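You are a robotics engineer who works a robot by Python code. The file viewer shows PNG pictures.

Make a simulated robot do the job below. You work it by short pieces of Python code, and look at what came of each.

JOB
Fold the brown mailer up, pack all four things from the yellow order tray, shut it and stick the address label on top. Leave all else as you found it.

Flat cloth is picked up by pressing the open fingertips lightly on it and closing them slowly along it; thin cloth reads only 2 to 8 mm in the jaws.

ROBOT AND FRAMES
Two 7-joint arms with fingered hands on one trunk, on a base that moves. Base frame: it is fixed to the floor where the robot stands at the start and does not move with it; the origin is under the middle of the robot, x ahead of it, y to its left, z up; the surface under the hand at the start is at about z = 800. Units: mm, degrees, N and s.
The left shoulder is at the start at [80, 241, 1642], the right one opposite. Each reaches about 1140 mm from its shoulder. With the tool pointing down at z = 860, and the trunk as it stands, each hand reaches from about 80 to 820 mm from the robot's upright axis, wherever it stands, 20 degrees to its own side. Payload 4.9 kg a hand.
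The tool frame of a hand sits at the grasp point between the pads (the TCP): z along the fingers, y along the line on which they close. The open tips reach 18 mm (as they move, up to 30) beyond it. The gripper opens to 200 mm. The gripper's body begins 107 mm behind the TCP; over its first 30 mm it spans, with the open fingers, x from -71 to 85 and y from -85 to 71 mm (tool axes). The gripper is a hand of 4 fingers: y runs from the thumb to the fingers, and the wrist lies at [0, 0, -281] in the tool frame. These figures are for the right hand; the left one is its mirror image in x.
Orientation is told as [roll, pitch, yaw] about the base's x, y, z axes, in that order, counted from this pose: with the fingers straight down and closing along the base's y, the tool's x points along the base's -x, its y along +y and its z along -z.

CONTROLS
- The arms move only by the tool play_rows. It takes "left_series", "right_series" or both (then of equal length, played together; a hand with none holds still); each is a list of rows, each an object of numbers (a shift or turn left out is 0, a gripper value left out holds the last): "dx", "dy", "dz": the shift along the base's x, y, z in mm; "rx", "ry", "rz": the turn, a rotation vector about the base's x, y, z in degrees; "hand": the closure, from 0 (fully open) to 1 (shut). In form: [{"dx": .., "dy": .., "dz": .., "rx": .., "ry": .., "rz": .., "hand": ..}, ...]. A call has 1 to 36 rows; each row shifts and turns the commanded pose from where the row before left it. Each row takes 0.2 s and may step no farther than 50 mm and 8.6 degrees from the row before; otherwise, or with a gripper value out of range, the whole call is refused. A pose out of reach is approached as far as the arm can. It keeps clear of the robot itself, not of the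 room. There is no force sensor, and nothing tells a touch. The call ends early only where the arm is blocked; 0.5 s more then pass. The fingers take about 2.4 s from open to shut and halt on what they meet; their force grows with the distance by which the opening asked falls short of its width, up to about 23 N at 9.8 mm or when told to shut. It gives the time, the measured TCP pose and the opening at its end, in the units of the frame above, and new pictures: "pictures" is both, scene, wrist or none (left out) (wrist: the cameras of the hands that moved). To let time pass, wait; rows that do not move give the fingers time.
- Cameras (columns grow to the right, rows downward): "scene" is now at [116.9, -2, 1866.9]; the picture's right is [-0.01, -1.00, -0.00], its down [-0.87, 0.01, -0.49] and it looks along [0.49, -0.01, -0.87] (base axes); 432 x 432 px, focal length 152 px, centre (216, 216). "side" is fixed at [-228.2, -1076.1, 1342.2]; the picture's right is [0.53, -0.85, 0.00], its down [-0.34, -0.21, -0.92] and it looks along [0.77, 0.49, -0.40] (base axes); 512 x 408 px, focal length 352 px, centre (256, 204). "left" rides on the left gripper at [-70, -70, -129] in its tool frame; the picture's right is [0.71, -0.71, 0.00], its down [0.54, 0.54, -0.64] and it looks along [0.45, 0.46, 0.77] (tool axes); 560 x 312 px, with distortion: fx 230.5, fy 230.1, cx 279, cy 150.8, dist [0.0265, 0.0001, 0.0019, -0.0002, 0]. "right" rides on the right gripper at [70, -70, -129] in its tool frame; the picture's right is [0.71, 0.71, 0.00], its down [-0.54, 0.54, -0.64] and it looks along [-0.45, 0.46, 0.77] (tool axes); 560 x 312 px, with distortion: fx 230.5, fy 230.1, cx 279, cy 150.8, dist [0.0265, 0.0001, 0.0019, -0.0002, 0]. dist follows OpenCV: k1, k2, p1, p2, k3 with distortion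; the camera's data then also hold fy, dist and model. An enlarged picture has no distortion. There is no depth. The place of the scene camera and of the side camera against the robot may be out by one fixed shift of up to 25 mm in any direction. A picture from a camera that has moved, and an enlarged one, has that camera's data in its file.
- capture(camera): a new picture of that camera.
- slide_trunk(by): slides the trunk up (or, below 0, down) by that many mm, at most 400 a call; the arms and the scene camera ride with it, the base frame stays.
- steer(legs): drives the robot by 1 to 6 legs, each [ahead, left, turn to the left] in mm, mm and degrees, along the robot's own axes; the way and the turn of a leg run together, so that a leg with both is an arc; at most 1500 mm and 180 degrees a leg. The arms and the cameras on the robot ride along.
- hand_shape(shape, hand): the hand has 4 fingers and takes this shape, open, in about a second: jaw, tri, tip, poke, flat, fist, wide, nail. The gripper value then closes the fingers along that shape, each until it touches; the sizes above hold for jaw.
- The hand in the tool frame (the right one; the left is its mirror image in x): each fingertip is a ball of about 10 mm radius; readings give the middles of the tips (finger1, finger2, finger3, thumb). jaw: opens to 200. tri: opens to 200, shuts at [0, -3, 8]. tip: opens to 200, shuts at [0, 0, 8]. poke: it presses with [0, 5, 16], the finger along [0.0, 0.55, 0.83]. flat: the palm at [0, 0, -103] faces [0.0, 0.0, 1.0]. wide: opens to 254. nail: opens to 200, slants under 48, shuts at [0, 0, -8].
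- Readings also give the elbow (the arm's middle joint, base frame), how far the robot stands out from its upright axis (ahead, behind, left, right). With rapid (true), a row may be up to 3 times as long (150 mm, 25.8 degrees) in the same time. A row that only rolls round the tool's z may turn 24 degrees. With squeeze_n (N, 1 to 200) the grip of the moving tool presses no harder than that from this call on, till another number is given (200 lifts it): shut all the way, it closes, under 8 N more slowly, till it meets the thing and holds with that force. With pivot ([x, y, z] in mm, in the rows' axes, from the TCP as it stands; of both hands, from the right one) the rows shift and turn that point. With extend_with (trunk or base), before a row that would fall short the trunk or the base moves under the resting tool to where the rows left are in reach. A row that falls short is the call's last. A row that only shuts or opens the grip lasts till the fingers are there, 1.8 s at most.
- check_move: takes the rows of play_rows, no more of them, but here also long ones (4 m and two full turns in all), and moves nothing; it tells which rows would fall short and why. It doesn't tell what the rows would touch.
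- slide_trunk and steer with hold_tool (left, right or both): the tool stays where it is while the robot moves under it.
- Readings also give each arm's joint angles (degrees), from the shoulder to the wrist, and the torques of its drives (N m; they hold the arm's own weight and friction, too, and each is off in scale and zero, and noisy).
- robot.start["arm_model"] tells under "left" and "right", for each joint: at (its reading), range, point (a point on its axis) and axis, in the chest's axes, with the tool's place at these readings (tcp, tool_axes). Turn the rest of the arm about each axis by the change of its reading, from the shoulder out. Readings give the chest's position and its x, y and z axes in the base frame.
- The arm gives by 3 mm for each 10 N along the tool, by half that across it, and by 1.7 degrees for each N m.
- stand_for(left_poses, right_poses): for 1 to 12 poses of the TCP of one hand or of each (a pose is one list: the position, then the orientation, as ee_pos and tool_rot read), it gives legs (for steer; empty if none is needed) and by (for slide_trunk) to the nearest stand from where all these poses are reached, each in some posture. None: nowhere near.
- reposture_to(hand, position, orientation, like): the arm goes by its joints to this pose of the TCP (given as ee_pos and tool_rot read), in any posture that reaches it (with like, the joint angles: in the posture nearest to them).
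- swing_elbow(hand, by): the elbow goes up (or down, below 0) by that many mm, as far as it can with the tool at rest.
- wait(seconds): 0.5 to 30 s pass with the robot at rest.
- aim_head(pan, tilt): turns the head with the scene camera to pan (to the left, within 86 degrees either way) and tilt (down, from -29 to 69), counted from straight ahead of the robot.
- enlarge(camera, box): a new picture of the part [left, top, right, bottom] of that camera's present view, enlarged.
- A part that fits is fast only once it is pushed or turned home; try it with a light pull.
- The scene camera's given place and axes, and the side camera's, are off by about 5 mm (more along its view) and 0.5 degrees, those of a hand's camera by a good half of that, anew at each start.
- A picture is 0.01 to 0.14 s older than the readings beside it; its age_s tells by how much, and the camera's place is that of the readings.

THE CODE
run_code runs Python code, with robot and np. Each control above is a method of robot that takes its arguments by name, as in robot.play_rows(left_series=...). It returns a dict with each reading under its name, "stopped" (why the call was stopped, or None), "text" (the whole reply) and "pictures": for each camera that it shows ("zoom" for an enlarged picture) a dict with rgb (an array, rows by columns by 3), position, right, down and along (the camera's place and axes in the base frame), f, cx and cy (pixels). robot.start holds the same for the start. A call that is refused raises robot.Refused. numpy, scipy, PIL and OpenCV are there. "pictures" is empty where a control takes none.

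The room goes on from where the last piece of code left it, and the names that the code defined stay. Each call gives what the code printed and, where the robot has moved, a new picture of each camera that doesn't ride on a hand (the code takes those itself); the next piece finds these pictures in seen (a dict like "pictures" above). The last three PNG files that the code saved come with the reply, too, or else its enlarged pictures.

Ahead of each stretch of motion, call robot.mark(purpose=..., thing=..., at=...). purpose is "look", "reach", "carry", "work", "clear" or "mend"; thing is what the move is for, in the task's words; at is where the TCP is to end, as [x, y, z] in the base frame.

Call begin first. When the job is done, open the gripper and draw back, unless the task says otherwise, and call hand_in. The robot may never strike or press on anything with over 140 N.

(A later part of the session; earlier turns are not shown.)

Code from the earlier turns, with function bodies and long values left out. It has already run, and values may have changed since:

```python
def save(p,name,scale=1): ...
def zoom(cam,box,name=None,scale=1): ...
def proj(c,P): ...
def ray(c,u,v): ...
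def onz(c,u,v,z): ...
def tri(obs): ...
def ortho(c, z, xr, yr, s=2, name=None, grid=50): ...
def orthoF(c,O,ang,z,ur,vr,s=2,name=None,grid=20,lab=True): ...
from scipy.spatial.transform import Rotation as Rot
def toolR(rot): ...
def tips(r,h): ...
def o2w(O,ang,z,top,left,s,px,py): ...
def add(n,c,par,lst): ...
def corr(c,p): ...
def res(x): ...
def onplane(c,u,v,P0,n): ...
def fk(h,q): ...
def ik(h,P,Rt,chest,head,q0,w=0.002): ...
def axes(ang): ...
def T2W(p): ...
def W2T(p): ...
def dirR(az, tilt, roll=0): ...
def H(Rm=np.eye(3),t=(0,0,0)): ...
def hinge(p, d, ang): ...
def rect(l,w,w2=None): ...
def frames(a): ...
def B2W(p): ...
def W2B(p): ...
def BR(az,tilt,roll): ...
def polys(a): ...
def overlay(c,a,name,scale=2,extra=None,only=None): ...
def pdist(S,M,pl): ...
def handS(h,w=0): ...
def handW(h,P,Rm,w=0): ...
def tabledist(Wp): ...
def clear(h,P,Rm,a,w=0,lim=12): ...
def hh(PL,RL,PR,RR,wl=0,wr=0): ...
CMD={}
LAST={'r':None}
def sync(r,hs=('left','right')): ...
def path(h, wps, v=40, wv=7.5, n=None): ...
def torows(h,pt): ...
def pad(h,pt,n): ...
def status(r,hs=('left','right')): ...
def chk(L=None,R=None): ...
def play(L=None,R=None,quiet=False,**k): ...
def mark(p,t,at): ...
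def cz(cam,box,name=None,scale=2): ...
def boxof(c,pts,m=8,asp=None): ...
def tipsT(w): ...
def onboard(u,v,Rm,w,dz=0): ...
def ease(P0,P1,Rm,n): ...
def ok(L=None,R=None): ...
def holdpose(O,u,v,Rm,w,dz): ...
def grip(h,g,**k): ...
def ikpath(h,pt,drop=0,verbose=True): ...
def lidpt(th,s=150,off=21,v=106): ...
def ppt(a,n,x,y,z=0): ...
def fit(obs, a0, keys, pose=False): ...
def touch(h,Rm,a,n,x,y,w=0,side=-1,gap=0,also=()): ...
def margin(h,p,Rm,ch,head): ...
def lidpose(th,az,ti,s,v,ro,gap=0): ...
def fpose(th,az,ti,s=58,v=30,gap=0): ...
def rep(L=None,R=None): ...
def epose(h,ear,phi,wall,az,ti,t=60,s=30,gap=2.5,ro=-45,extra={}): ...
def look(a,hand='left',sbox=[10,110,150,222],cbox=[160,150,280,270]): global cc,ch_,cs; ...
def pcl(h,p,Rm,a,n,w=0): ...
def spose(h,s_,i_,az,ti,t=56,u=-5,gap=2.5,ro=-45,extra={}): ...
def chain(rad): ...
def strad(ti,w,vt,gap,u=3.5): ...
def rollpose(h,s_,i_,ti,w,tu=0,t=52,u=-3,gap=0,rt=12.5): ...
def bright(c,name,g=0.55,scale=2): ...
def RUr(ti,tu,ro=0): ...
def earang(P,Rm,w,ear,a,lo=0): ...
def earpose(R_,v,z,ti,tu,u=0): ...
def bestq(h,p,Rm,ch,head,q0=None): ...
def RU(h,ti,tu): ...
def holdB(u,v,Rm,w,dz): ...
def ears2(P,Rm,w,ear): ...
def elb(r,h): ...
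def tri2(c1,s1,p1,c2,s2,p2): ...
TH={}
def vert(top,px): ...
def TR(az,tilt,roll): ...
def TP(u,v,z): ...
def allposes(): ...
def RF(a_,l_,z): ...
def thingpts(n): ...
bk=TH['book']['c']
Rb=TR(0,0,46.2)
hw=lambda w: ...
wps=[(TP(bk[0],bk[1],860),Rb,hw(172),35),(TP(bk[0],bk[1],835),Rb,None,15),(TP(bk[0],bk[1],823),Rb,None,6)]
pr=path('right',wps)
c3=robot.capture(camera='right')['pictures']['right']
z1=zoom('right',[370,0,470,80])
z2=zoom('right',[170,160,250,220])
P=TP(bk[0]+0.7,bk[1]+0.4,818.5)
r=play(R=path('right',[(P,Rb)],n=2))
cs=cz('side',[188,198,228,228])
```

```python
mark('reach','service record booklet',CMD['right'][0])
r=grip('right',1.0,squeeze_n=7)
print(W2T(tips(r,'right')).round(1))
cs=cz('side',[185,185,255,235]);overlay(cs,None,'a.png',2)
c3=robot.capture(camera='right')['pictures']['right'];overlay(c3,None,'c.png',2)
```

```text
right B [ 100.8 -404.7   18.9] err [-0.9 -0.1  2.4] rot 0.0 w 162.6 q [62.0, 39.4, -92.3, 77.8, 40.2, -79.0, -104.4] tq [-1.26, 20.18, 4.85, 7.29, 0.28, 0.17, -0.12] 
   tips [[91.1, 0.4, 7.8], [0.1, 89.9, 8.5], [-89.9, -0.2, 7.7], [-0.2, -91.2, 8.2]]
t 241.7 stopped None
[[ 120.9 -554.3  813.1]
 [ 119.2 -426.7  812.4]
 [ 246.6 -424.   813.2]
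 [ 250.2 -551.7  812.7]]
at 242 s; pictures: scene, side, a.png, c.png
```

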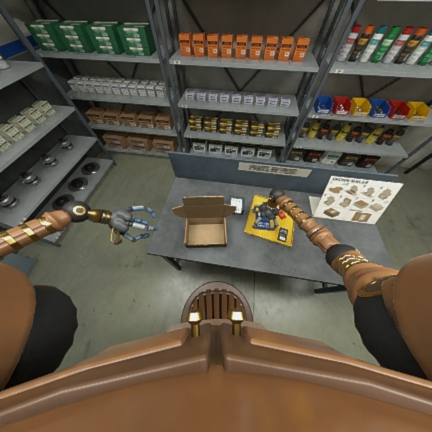

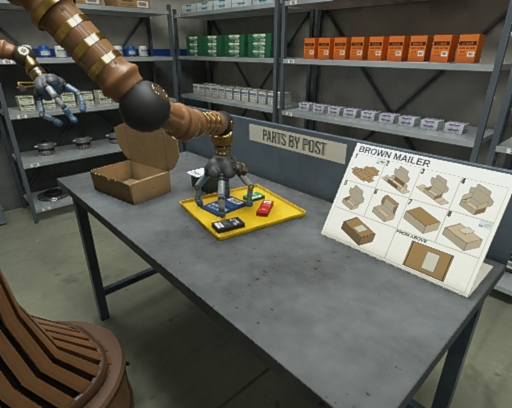

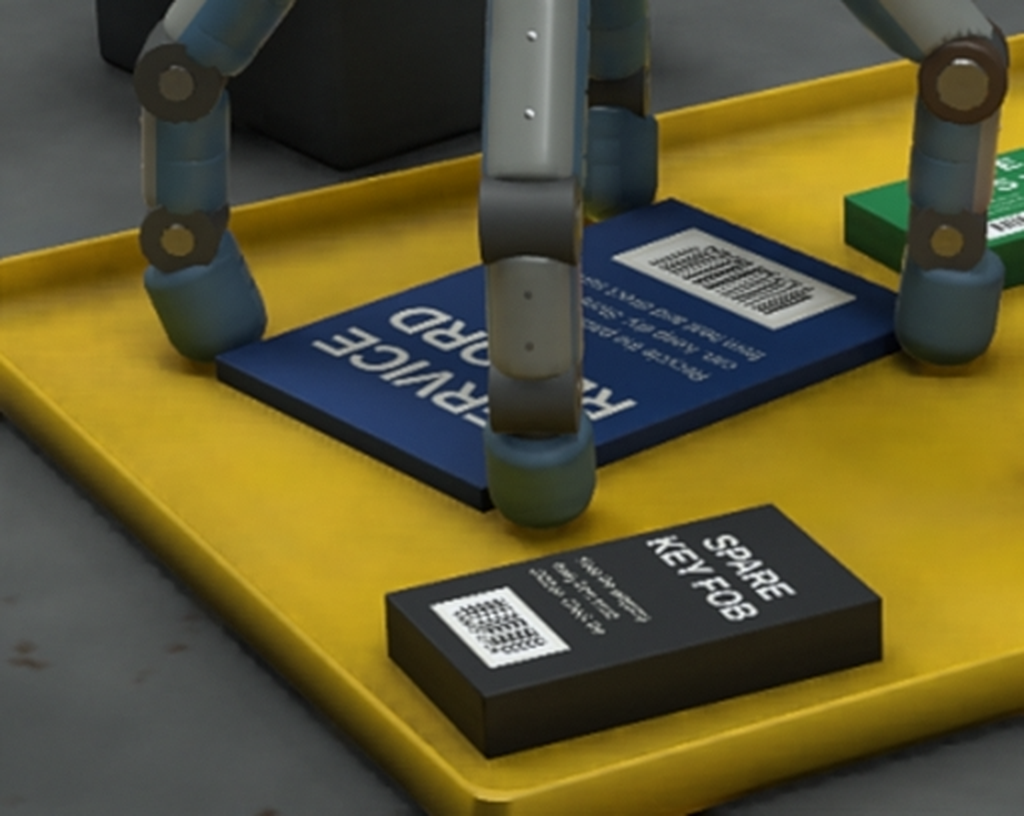

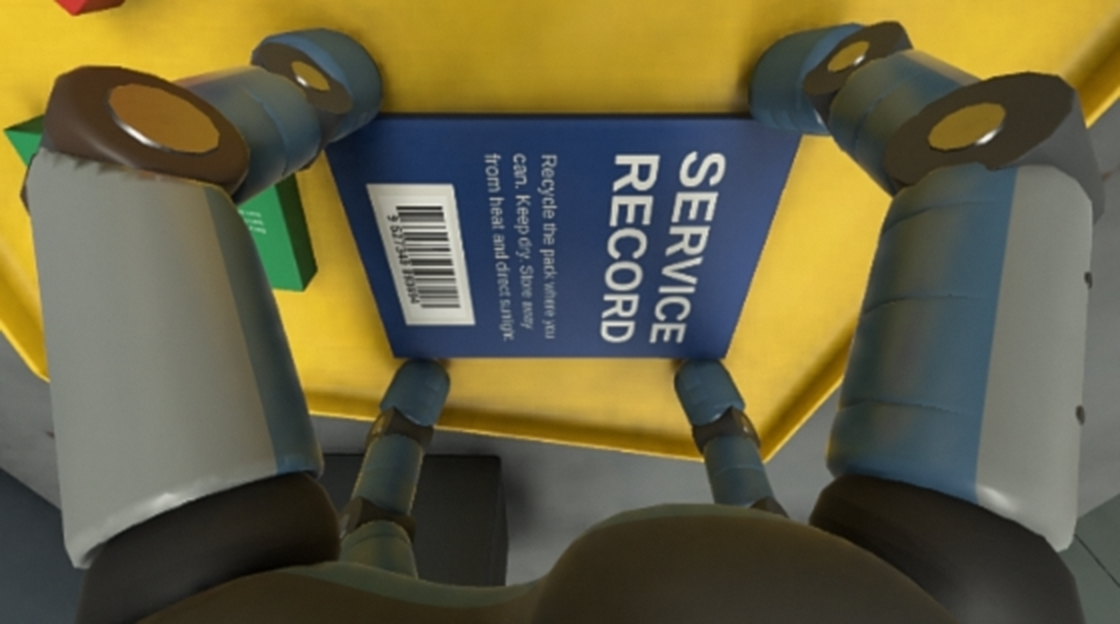

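```python
r=robot.wait(seconds=1.2);LAST['r']=r;status(r,['right'])
print(W2T(tips(r,'right')).round(1))
cs=cz('side',[185,185,255,235]);overlay(cs,None,'a.png',2)
c3=robot.capture(camera='right')['pictures']['right'];overlay(c3,None,'c.png',2)
```

```text
right B [ 100.4 -404.7   20.8] err [-1.3 -0.2  4.3] rot 0.1 w 147.0 q [62.1, 39.4, -92.3, 78.0, 40.3, -79.0, -104.4] tq [-0.78, 20.07, 4.68, 6.69, -0.04, 0.21, -0.09] 
   tips [[82.9, -1.4, 7.7], [-0.7, 83.1, 8.3], [-83.5, 1.0, 8.0], [-0.4, -84.0, 9.1]]
t 243.4 stopped None
[[ 127.5 -549.7  815. ]
 [ 124.3 -430.9  814.5]
 [ 240.9 -427.9  814.9]
 [ 244.8 -546.7  813.7]]
at 243 s; pictures: scene, side, a.png, c.png
```

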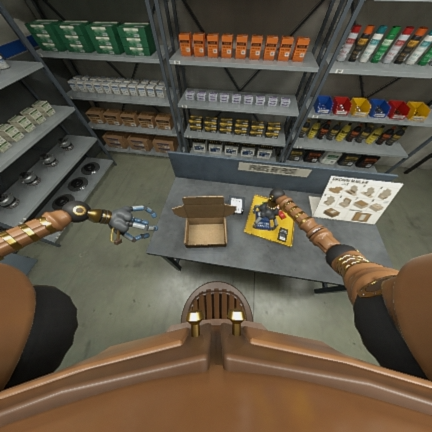

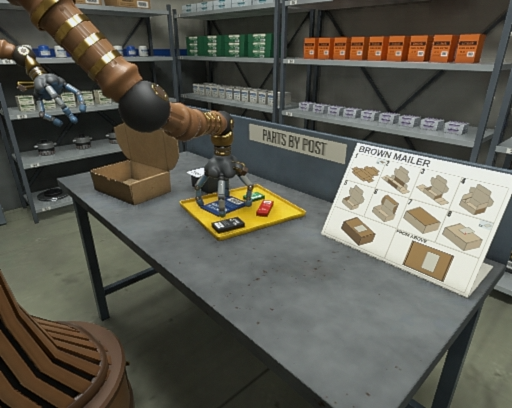

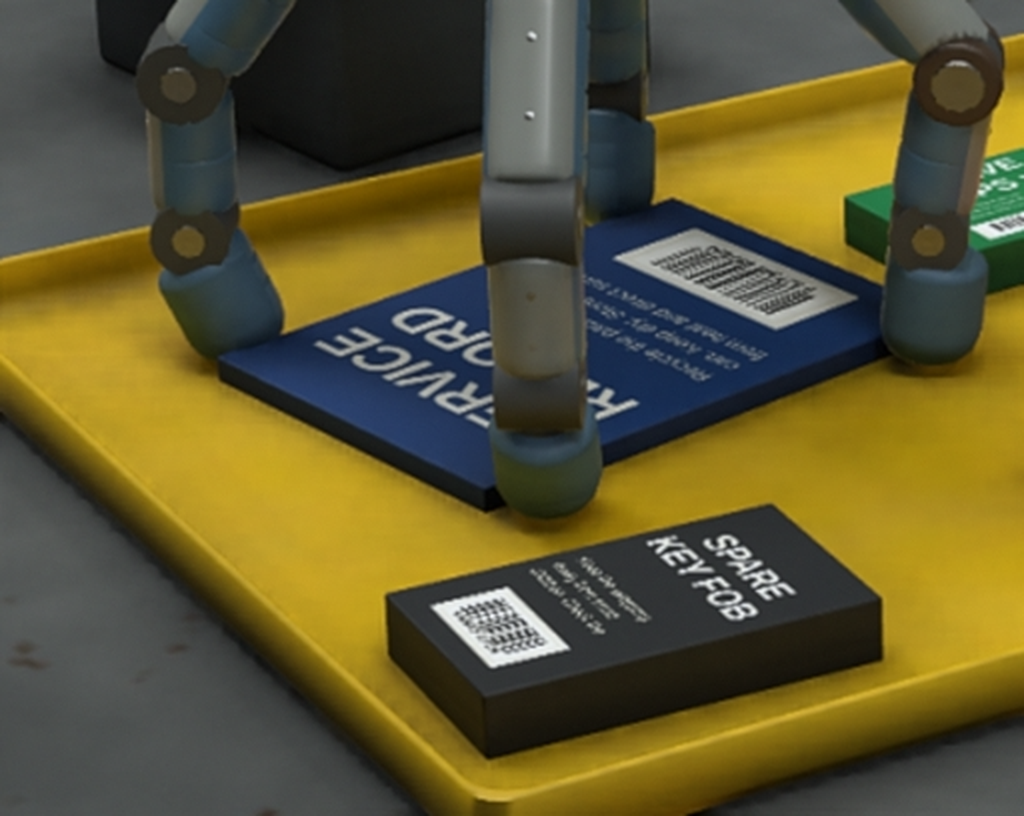

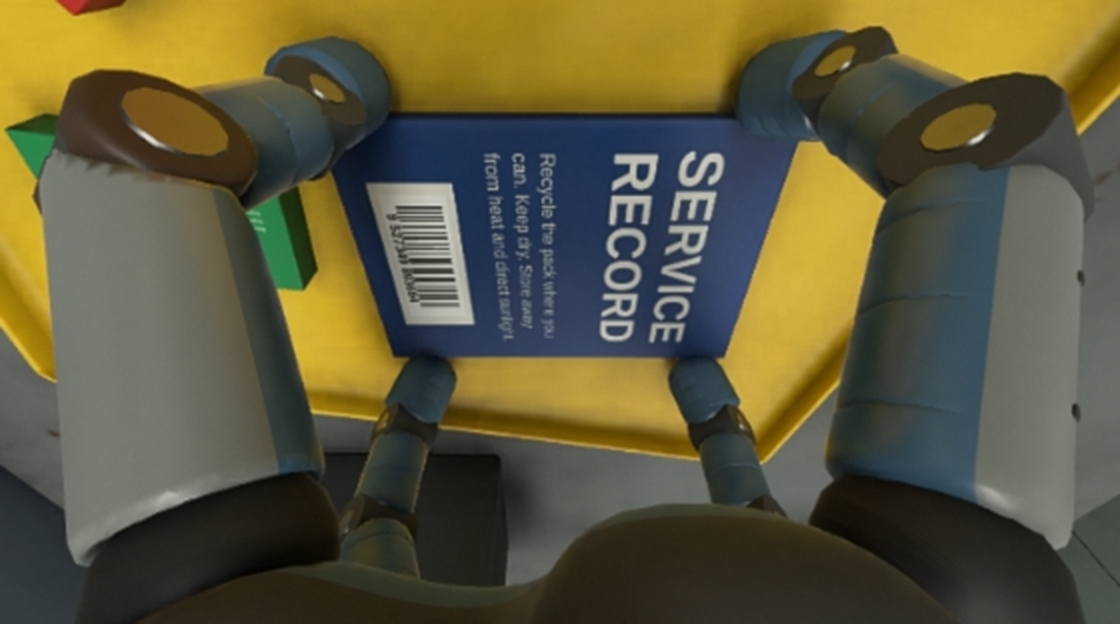

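```python
P0=CMD['right'][0].copy()
mark('carry','service record booklet',P0+[0,0,28])
pr=[(P0+[0,0,z],Rb,None) for z in (3,6,10,15,21,28)]
r=play(R=pr)
print(W2T(tips(r,'right')).round(1))
cs=cz('side',[185,180,255,230]);overlay(cs,None,'a.png',2)
c3=robot.capture(camera='right')['pictures']['right'];overlay(c3,None,'c.png',2)
```

```text
right B [ 100.8 -404.2   46.8] err [-1.   0.4  2.3] rot 0.3 w 125.8 q [63.5, 40.2, -92.3, 82.1, 40.4, -82.2, -103.2] tq [-1.54, 22.78, 7.05, 9.07, 0.45, -0.14, -0.12] 
   tips [[73.4, -3.6, 8.1], [-3.5, 74.9, 8.0], [-67.3, 0.2, 8.3], [0.4, -74.1, 8.8]]
t 245.0 stopped None
[[ 136.1 -543.9  840.6]
 [ 132.4 -434.1  840.5]
 [ 230.5 -439.5  840.6]
 [ 237.5 -539.8  840.3]]
at 247 s; pictures: scene, side, a.png, c.png
```

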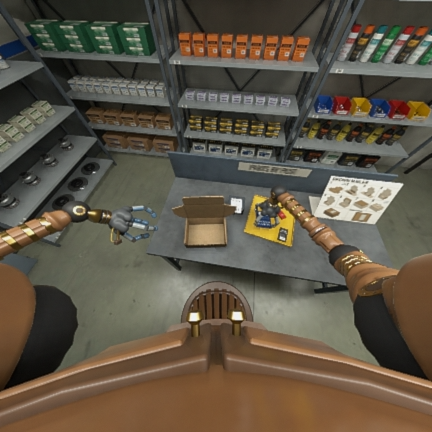

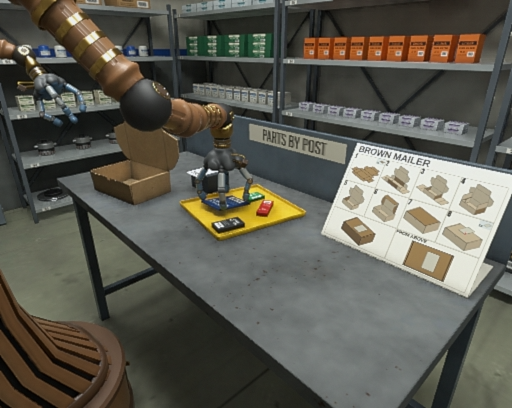

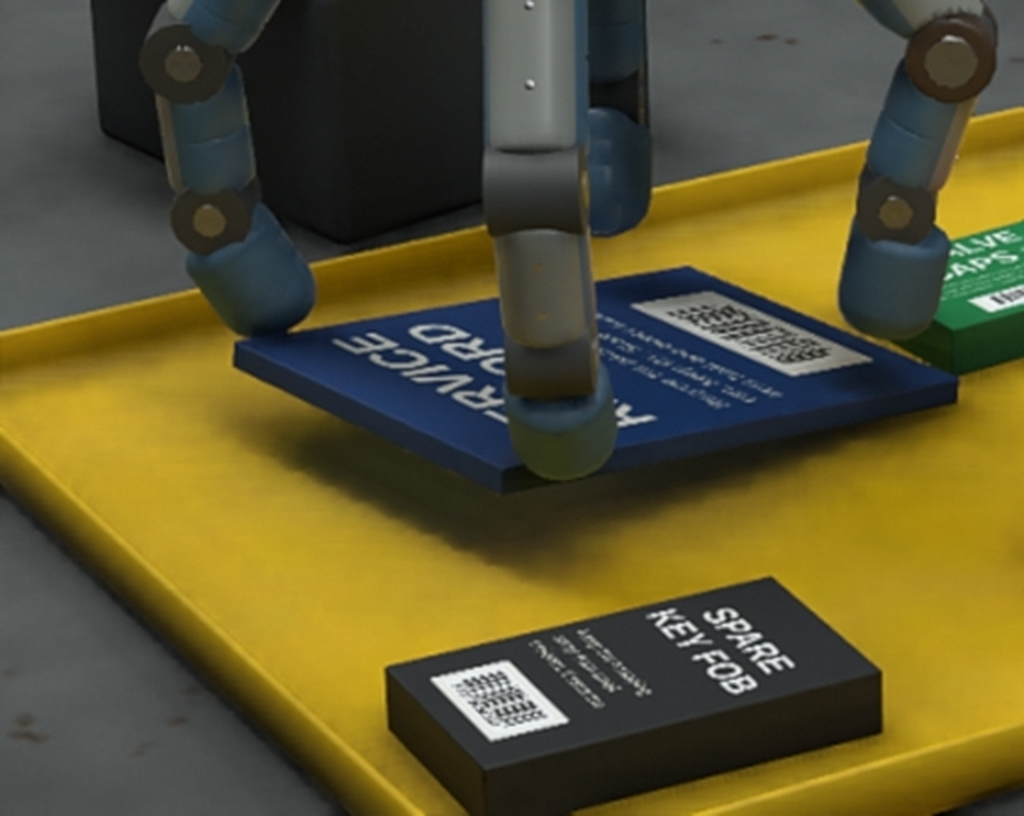

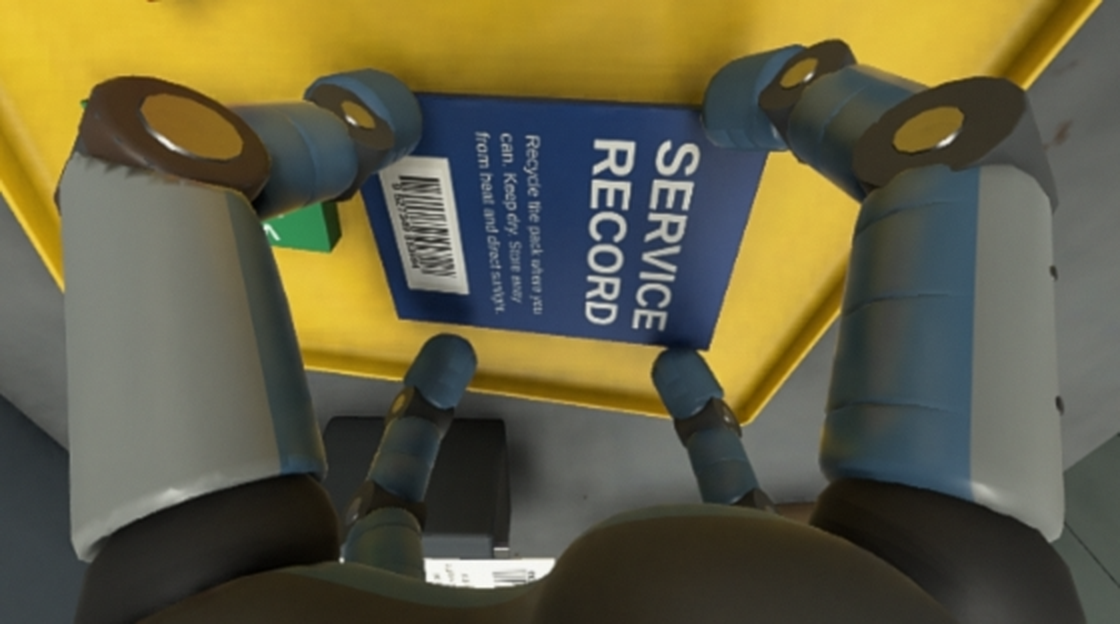

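```python
cs=cz('side',[180,175,270,240]);overlay(cs,None,'a.png',2)
r_=robot.capture(camera='right');c3=r_['pictures']['right'];overlay(c3,None,'c.png',2)
print(r_['text'][:1500])
```

```text
taken
at 250 s; pictures: a.png, c.png
```

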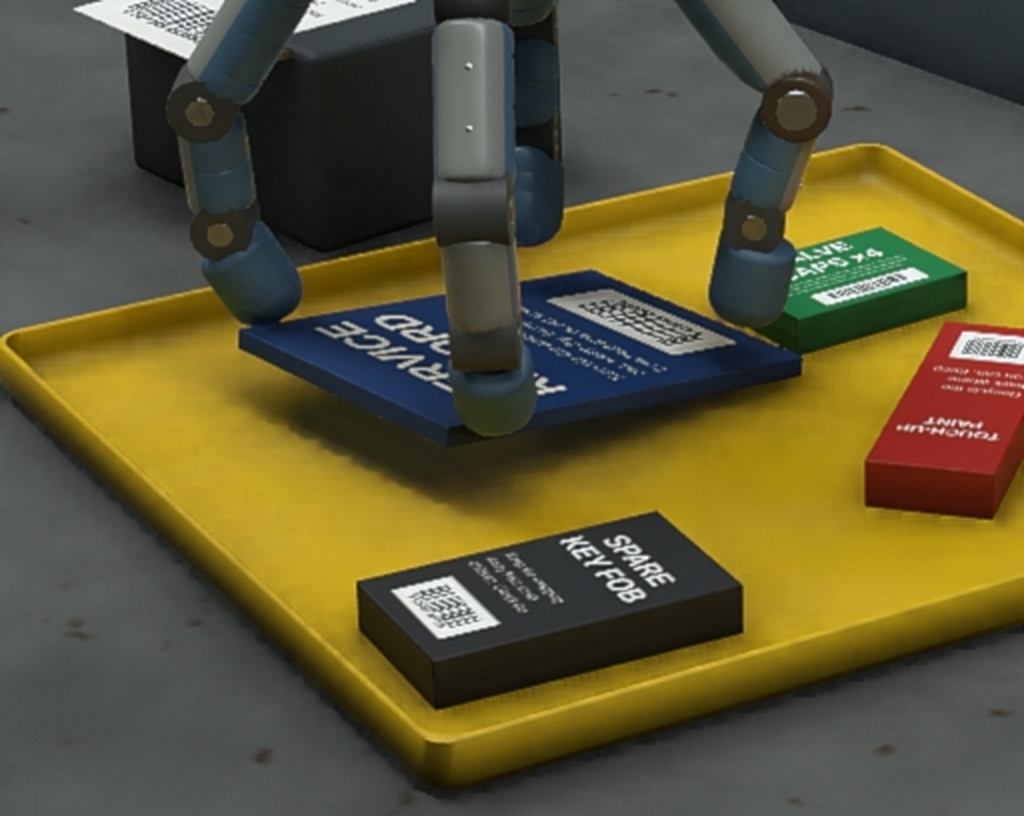

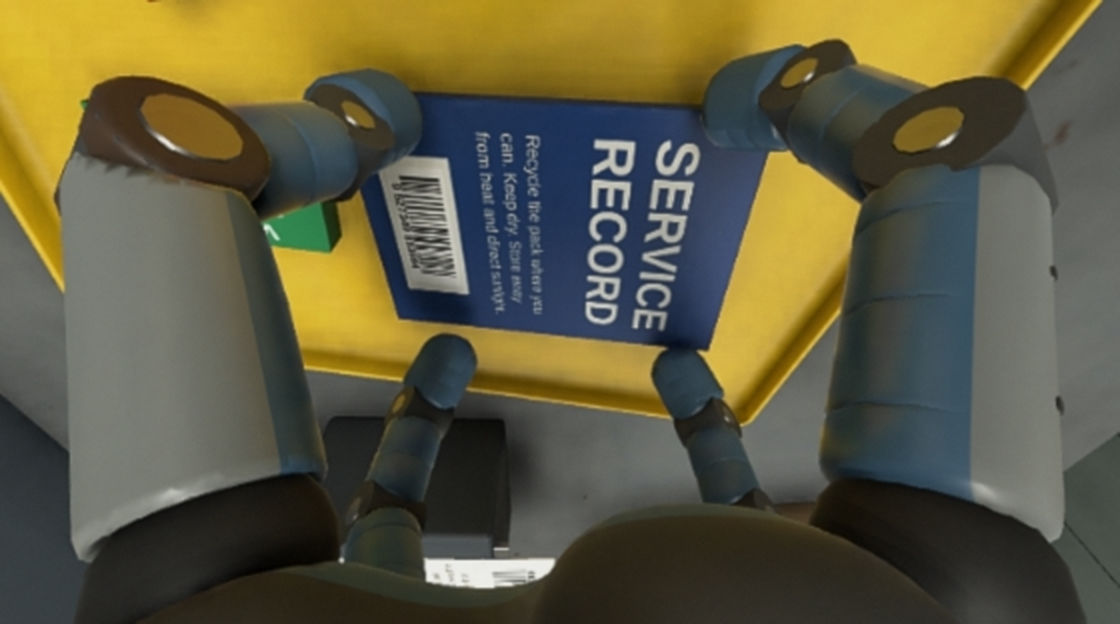

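```python
from scipy.optimize import least_squares
L_,W_=145.9,103.5
def bookc(x):
    R_=Rot.from_euler('xyz',x[3:6],degrees=True).as_matrix()
    q=np.array([[-L_/2,W_/2,0],[-L_/2,-W_/2,0],[L_/2,-W_/2,0],[L_/2,W_/2,0]])@R_.T+x[:3]
    return np.array([TP(*p) for p in q]),R_
def res(x):
    Wp,_=bookc(x)
    a=(proj(cs,Wp)*2-np.array([(240,330),(446,428),(802,353),(588,270)])).ravel()*0.3
    b=(proj(c3,Wp[[0,3]])*2-np.array([(710,351),(399,319)])).ravel()*0.5
    return np.r_[a,b]
s=least_squares(res,[184,-489,820,0,10,1]);print(s.x.round(1),s.fun.round(1))
Wp,R_=bookc(s.x);print(W2T(Wp).round(1))
print(((W2T(tips(LAST['r'],'right'))-s.x[:3])@R_).round(1))
for R in (96,90,83,74,60,50): 
    c=chain(R);print(R,[np.round(p,1) for p in c],'distal slant',np.degrees(np.arctan2(c[2][0]-c[3][0],c[3][1]-c[2][1])).round())
z1=zoom('right',[300,150,380,210]);overlay(z1,None,'b.png',2)
z2=cz('side',[194,190,214,206]);overlay(z2,None,'a.png',2)
```

```text
[ 189.  -489.8  822.4    0.3    8.3    1.7] [-1.  -1.1  0.2 -0.5 -1.   0.5 -0.3 -1.3 -0.7 -1.8 -0.1 -0.8]
[[ 115.3 -440.2  833.2]
 [ 118.3 -543.7  832.7]
 [ 262.6 -539.5  811.6]
 [ 259.6 -436.   812.1]]
[[-56.5 -52.5  10.3]
 [-57.   57.4   9.7]
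 [ 39.9  49.2  24. ]
 [ 44.  -51.2  24.7]]
96 [array([  57., -105.]), array([ 98. , -59.9]), array([ 98.8, -18.9]), array([96.,  8.])] distal slant 6.0
90 [array([  57., -105.]), array([ 97.7, -59.5]), array([ 93.9, -18.7]), array([90.,  8.])] distal slant 8.0
83 [array([  57., -105.]), array([ 96.6, -58.6]), array([ 88.3, -18.5]), array([83.,  8.])] distal slant 11.0
74 [array([  57., -105.]), array([ 94.4, -56.8]), array([ 81. , -18.1]), array([74.,  8.])] distal slant 15.0
60 [array([  57., -105.]), array([ 89.3, -53.2]), array([ 69.7, -17.2]), array([60.,  8.])] distal slant 21.0
50 [array([  57., -105.]), array([ 84.3, -50.5]), array([ 61.5, -16.4]), array([50.,  8.])] distal slant 25.0
at 253 s; pictures: b.png, a.png
```

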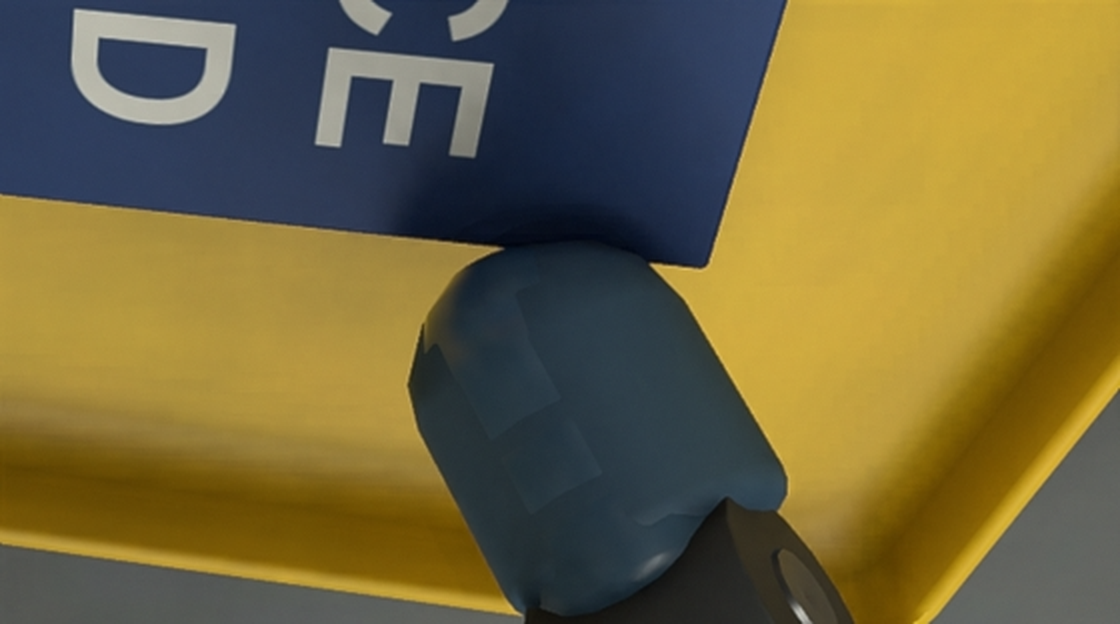

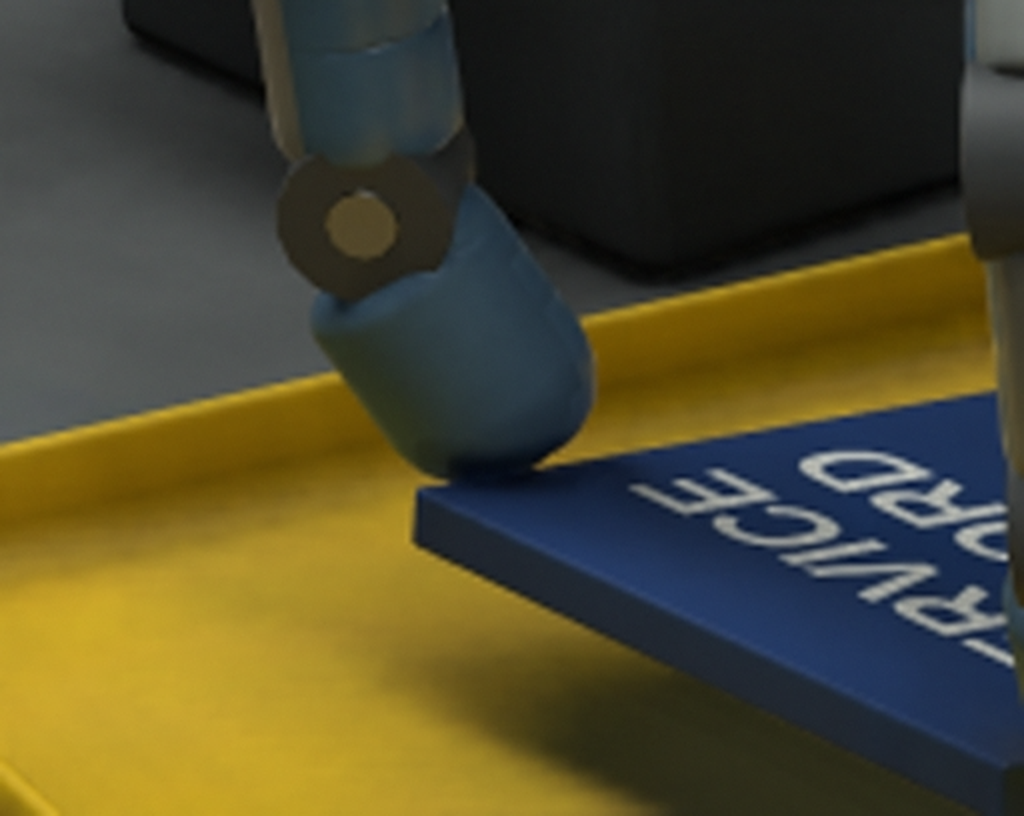

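```python
r=LAST['r'];tp=W2T(tips(r,'right'));hp=(tp[0]+tp[1])/2
a_t=-11.0;n_=np.array([np.cos(np.radians(a_t)),np.sin(np.radians(a_t))]);l_=np.array([-n_[1],n_[0]]);O_t=np.array([74.7,-363.4])
def Y(x,y,z): q=O_t+x*n_+y*l_;return TP(q[0],q[1],z)
def toY(p): q=W2T(p);return np.stack([(q[...,:2]-O_t)@n_,(q[...,:2]-O_t)@l_,q[...,2]],-1)
P0=CMD['right'][0].copy();hpW=TP(*hp);off=P0-hpW
print(toY(hpW),toY(P0))
dyaw=a_t-1.7
N=12;pr=[]
for i in range(1,N+1):
    s_=i/N;s_=s_*s_*(3-2*s_)
    hq=hpW*(1-s_)+Y(-38,-111,hp[2])*s_
    A_=axes(dyaw*s_)
    pr.append((hq+A_@off+[0,0,4*min(1,s_*3)],A_@Rb,None))
Pe,Re=pr[-1][0],pr[-1][1]
pr+=[(Pe+[0,0,-3],Re,None),(Pe+[0,0,-6],Re,None)]
print(ok(R=pr),toY(pr[-1][0]))
mark('mend','service record booklet',pr[-1][0])
r=play(R=pr)
print(toY(tips(r,'right')).round(1))
cs=cz('side',[165,178,255,243]);overlay(cs,None,'a.png',2)
c3=robot.capture(camera='right')['pictures']['right'];overlay(c3,None,'c.png',2)
```

```text
[  82.39043865 -111.94580887  840.56462054] [ 132.28231113 -101.75408055  846.5       ]
True [  12.91185785 -112.02615575  844.5       ]
right B [ -13.6 -370.6   43.2] err [-0.3  0.7  0.7] rot 0.1 w 125.8 q [85.9, 33.7, -110.0, 100.2, 31.3, -87.5, -87.2] tq [-0.73, 12.32, 4.93, 10.64, 0.45, 0.12, -0.17] 
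   tips [[73.4, -3.6, 8.1], [-3.5, 74.9, 8.0], [-67.3, 0.2, 8.3], [0.4, -74.1, 8.8]]
t 258.3 stopped None
[[ -37.5 -165.4  837.1]
 [ -37.6  -55.5  837.1]
 [  60.3  -64.2  836.9]
 [  64.  -164.6  836.5]]
at 260 s; pictures: scene, side, a.png, c.png
```

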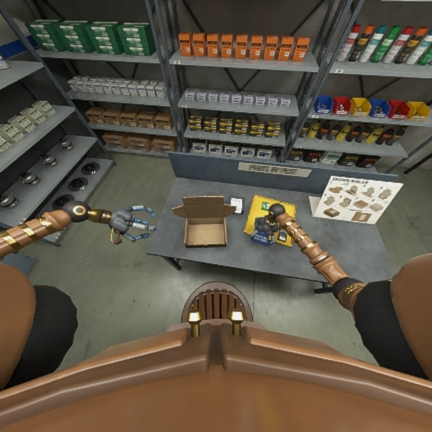

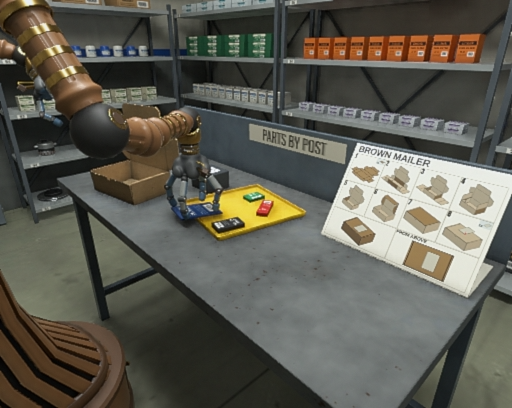

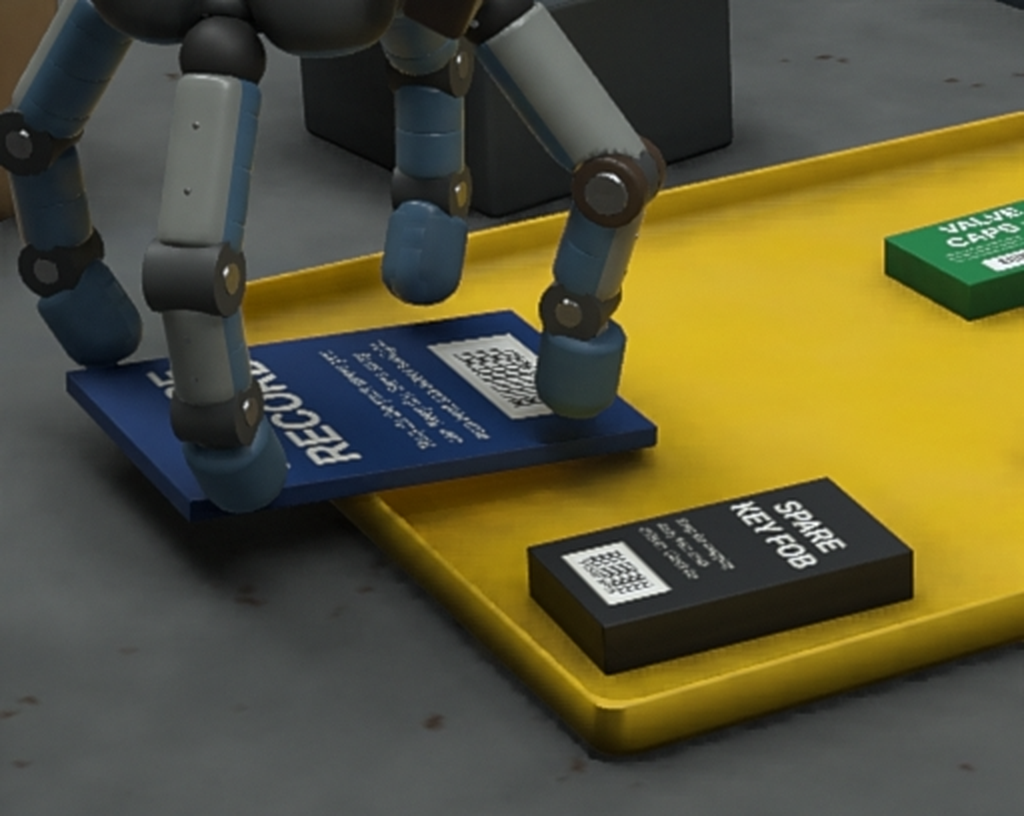

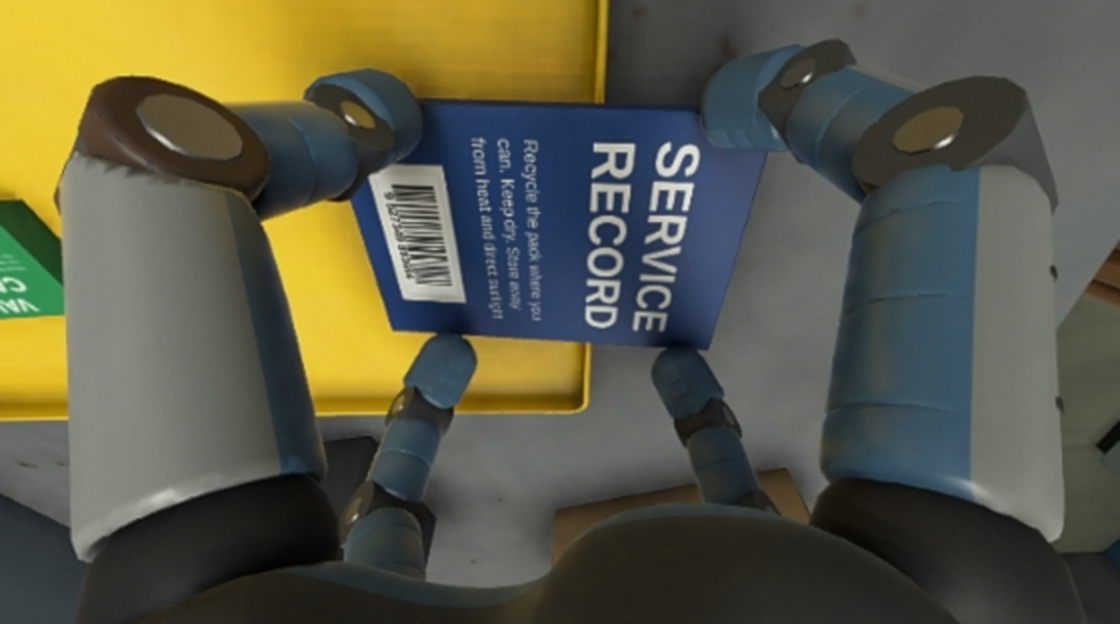

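```python
def fitbook(obs,x0):
    def res(x):
        Wp,_=bookc(x);o=[]
        for c,idx,px,w in obs: o.append((proj(c,Wp[idx])*2-np.array(px)).ravel()*w)
        return np.concatenate(o)
    s=least_squares(res,x0);print(s.x.round(1),s.fun.round(1));return s.x
xb=fitbook([(cs,[0,1,2,3],[(67,373),(191,504),(656,428),(510,311)],0.3),(c3,[0,3],[(710,350),(392,330)],0.5)],[70,-475,820,0,8,-11])
Wp,R_=bookc(xb);print(toY(Wp).round(1),toY(Wp.mean(0)))
# rim position seen by the hand camera
for px in [(606,5),(603,100),(589,350),(586,405)]:
    o,d=ray(c3,px[0]/2,px[1]/2);print(toY(o+d*(816-o[2])/d[2]).round(1))
```

```text
[  71.1 -477.3  822.9    1.     5.3  -10.7] [-0.9 -1.4  0.2 -0.4 -0.6  0.4 -1.4 -1.  -1.3 -1.9 -0.4 -0.8]
[[ -54.6  -61.1  830.6]
 [ -54.3 -164.6  828.8]
 [  91.  -164.   815.2]
 [  90.7  -60.5  817.1]] [  18.1912231  -112.54494408  822.90815131]
[  -3.3 -188.7  816. ]
[  -3.8 -162.4  816. ]
[ -3.2 -43.9 816. ]
[ -2.9  -0.1 816. ]
at 260 s; pictures: none, as the robot has not moved
```

```python
Rb2=TR(0,0,34.3)
Pg=Y(15.5,-113,820.8)
mark('mend','service record booklet',Pg)
pr=[(CMD['right'][0],CMD['right'][1],hw(174))]+path('right',[(Pg+[0,0,14],Rb2,None,8),(Pg,Rb2,None,5)])
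r=play(R=pr)
print(toY(tips(r,'right')).round(1))
cs=cz('side',[165,178,255,243]);overlay(cs,None,'a.png',2)
c3=robot.capture(camera='right')['pictures']['right'];overlay(c3,None,'c.png',2)
```

```text
right B [ -12.2 -373.2   21. ] err [-1.  -0.1  2.2] rot 0.2 w 173.6 q [85.0, 33.4, -110.2, 96.6, 31.1, -84.5, -88.7] tq [-0.32, 12.08, 5.32, 11.16, 0.37, 0.08, -0.09] 
   tips [[97.3, 0.1, 7.8], [0.0, 96.4, 7.9], [-95.8, -0.1, 8.7], [-0.5, -97.5, 8.4]]
t 263.3 stopped None
[[ -53.9 -182.5  815.4]
 [ -53.8  -45.6  814.9]
 [  82.2  -45.5  814.1]
 [  84.2 -181.8  814.8]]
at 263 s; pictures: scene, side, a.png, c.png
```

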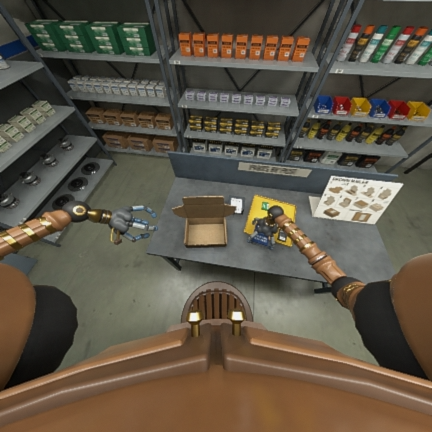

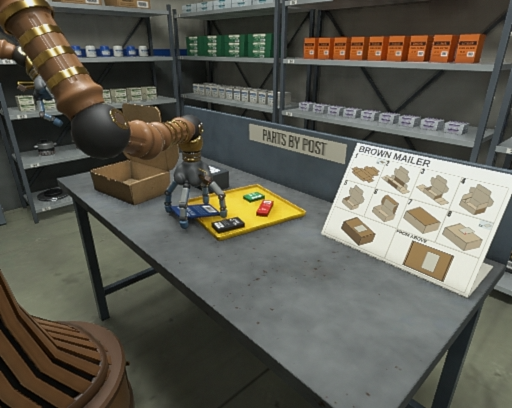

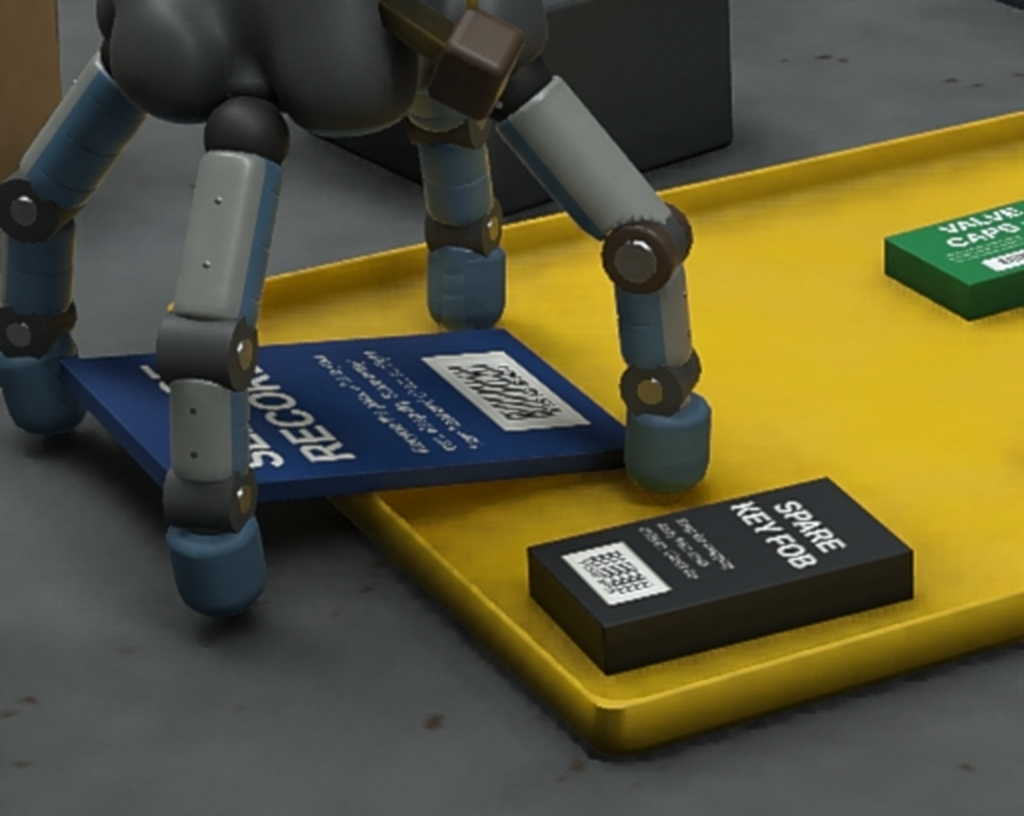

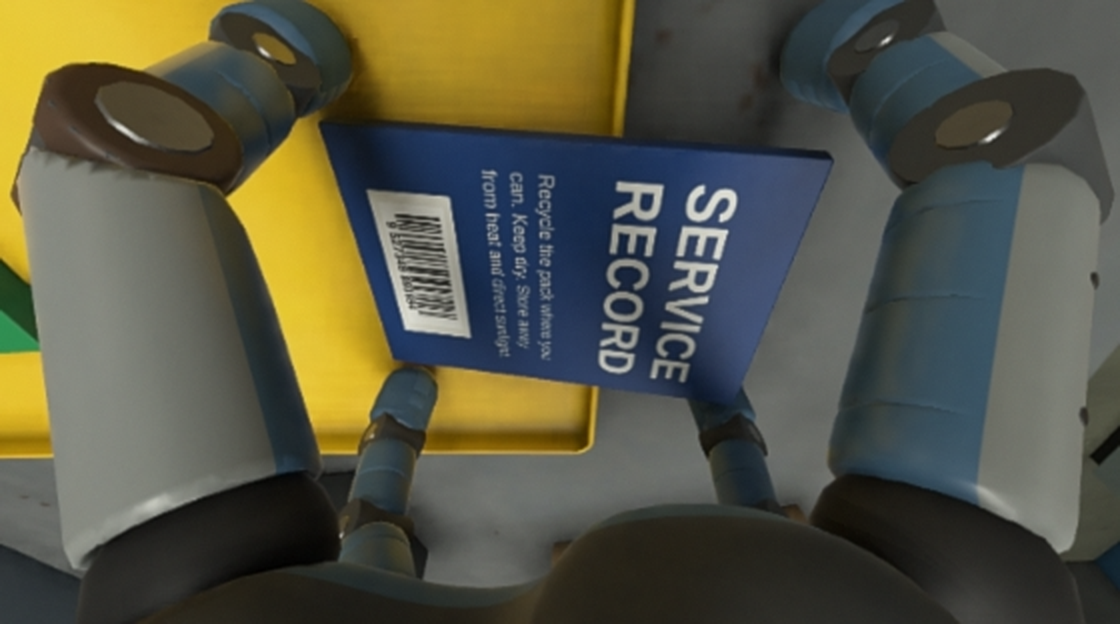

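```python
Pg=Y(14,-112,819.0)
mark('mend','service record booklet',Pg)
r=play(R=[(Pg,Rb2,None),(Pg,Rb2,1.0)]+[(Pg,Rb2,None)]*5,squeeze_n=6)
print(toY(tips(r,'right')).round(1))
cs=cz('side',[165,178,255,243]);overlay(cs,None,'a.png',2)
c3=robot.capture(camera='right')['pictures']['right'];overlay(c3,None,'c.png',2)
```

```text
right B [ -13.7 -372.    20.6] err [-1.4 -0.3  3.6] rot 0.5 w 142.2 q [85.4, 33.3, -110.8, 96.9, 30.7, -84.2, -88.4] tq [-0.99, 12.02, 4.06, 10.19, 0.62, -0.17, -0.11] 
   tips [[76.7, -1.4, 7.9], [-1.3, 79.0, 7.9], [-83.5, 0.4, 7.8], [0.8, -85.7, 8.3]]
t 265.7 stopped None
[[ -40.1 -168.3  814.3]
 [ -42.4  -56.4  814.2]
 [  71.2  -53.1  815.2]
 [  73.2 -173.6  814.9]]
at 266 s; pictures: scene, side, a.png, c.png
```

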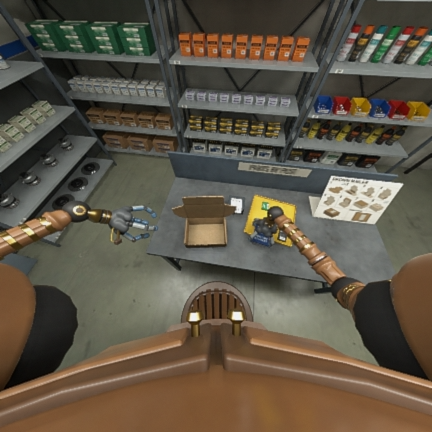

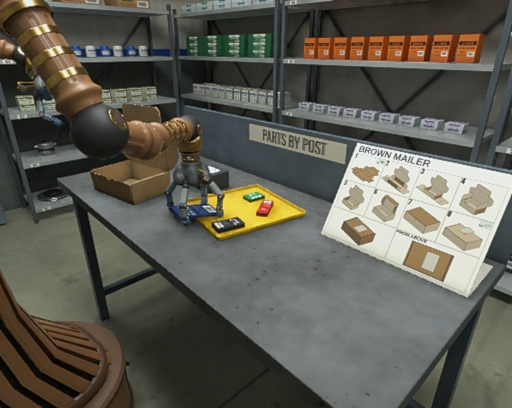

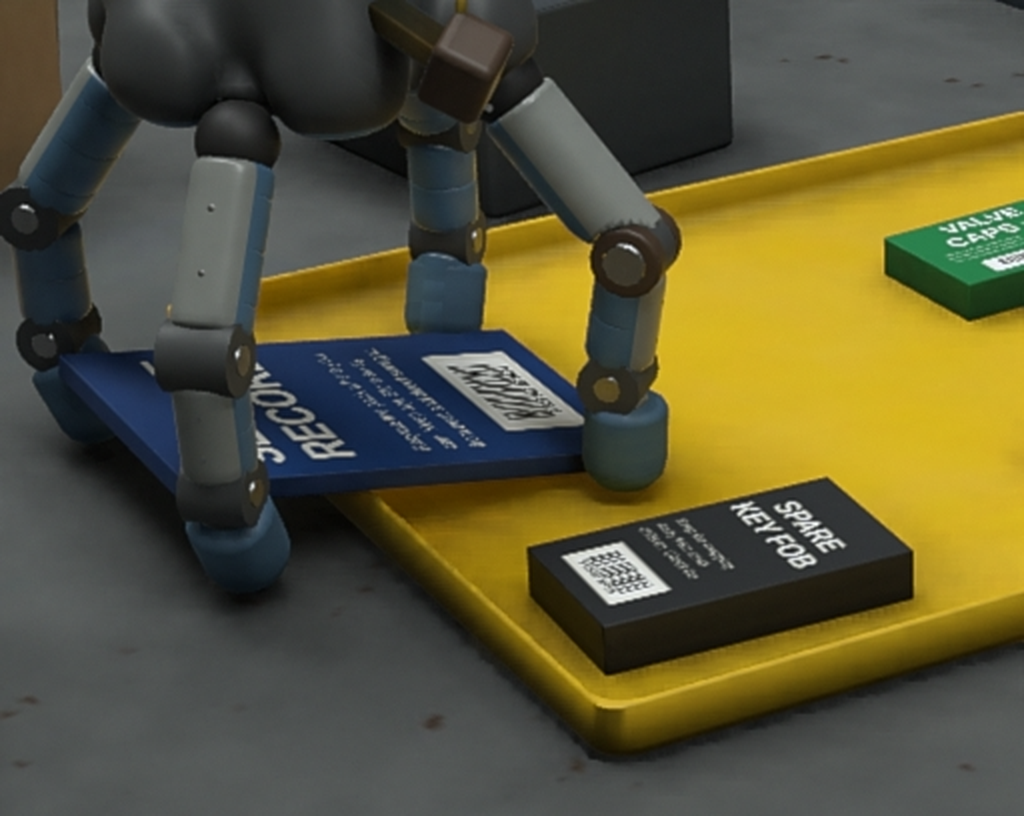

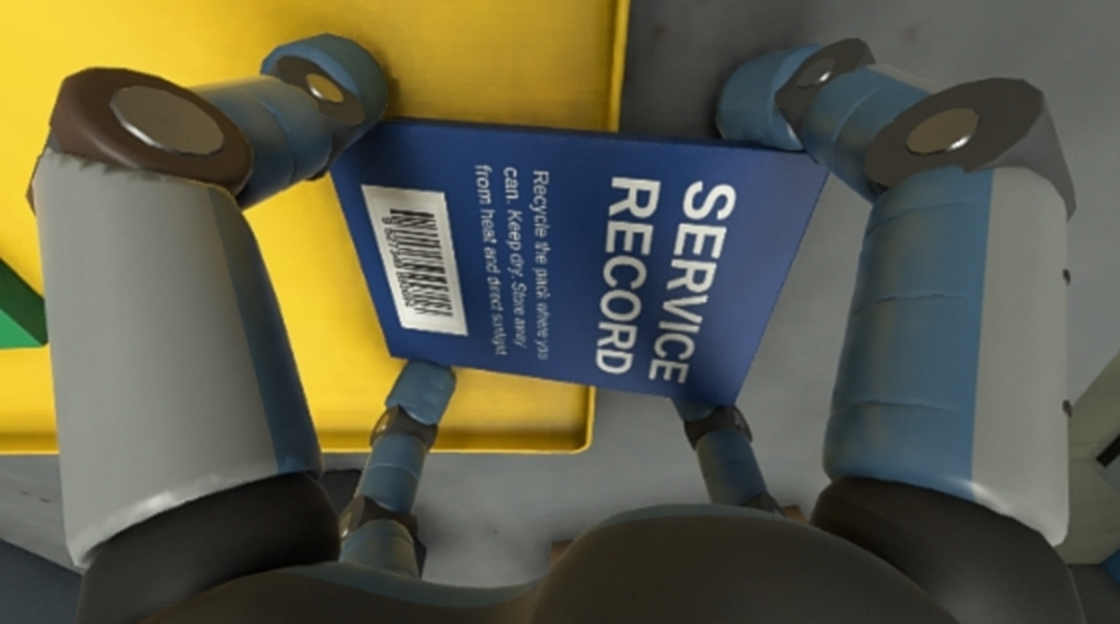

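```python
P0=CMD['right'][0].copy()
mark('carry','service record booklet',P0+[0,0,34])
pr=[(P0+[0,0,z],Rb2,None) for z in (3,7,12,18,26,34)]
r=play(R=pr)
print(toY(tips(r,'right')).round(1))
cs=cz('side',[165,170,255,235]);overlay(cs,None,'a.png',2)
c3=robot.capture(camera='right')['pictures']['right'];overlay(c3,None,'c.png',2)
```

```text
right B [ -13.1 -372.    52.4] err [-0.8 -0.4  1.4] rot 0.2 w 141.5 q [85.9, 34.1, -109.6, 101.2, 31.7, -88.5, -87.7] tq [-1.39, 11.88, 6.22, 11.45, 0.48, -0.03, -0.16] 
   tips [[76.7, -1.4, 7.9], [-1.3, 79.0, 7.9], [-83.0, 0.6, 8.3], [0.8, -85.7, 8.3]]
t 267.4 stopped None
[[ -39.6 -168.1  846.4]
 [ -41.8  -56.1  846.2]
 [  71.4  -53.3  846.2]
 [  73.7 -173.6  846.4]]
at 267 s; pictures: scene, side, a.png, c.png
```

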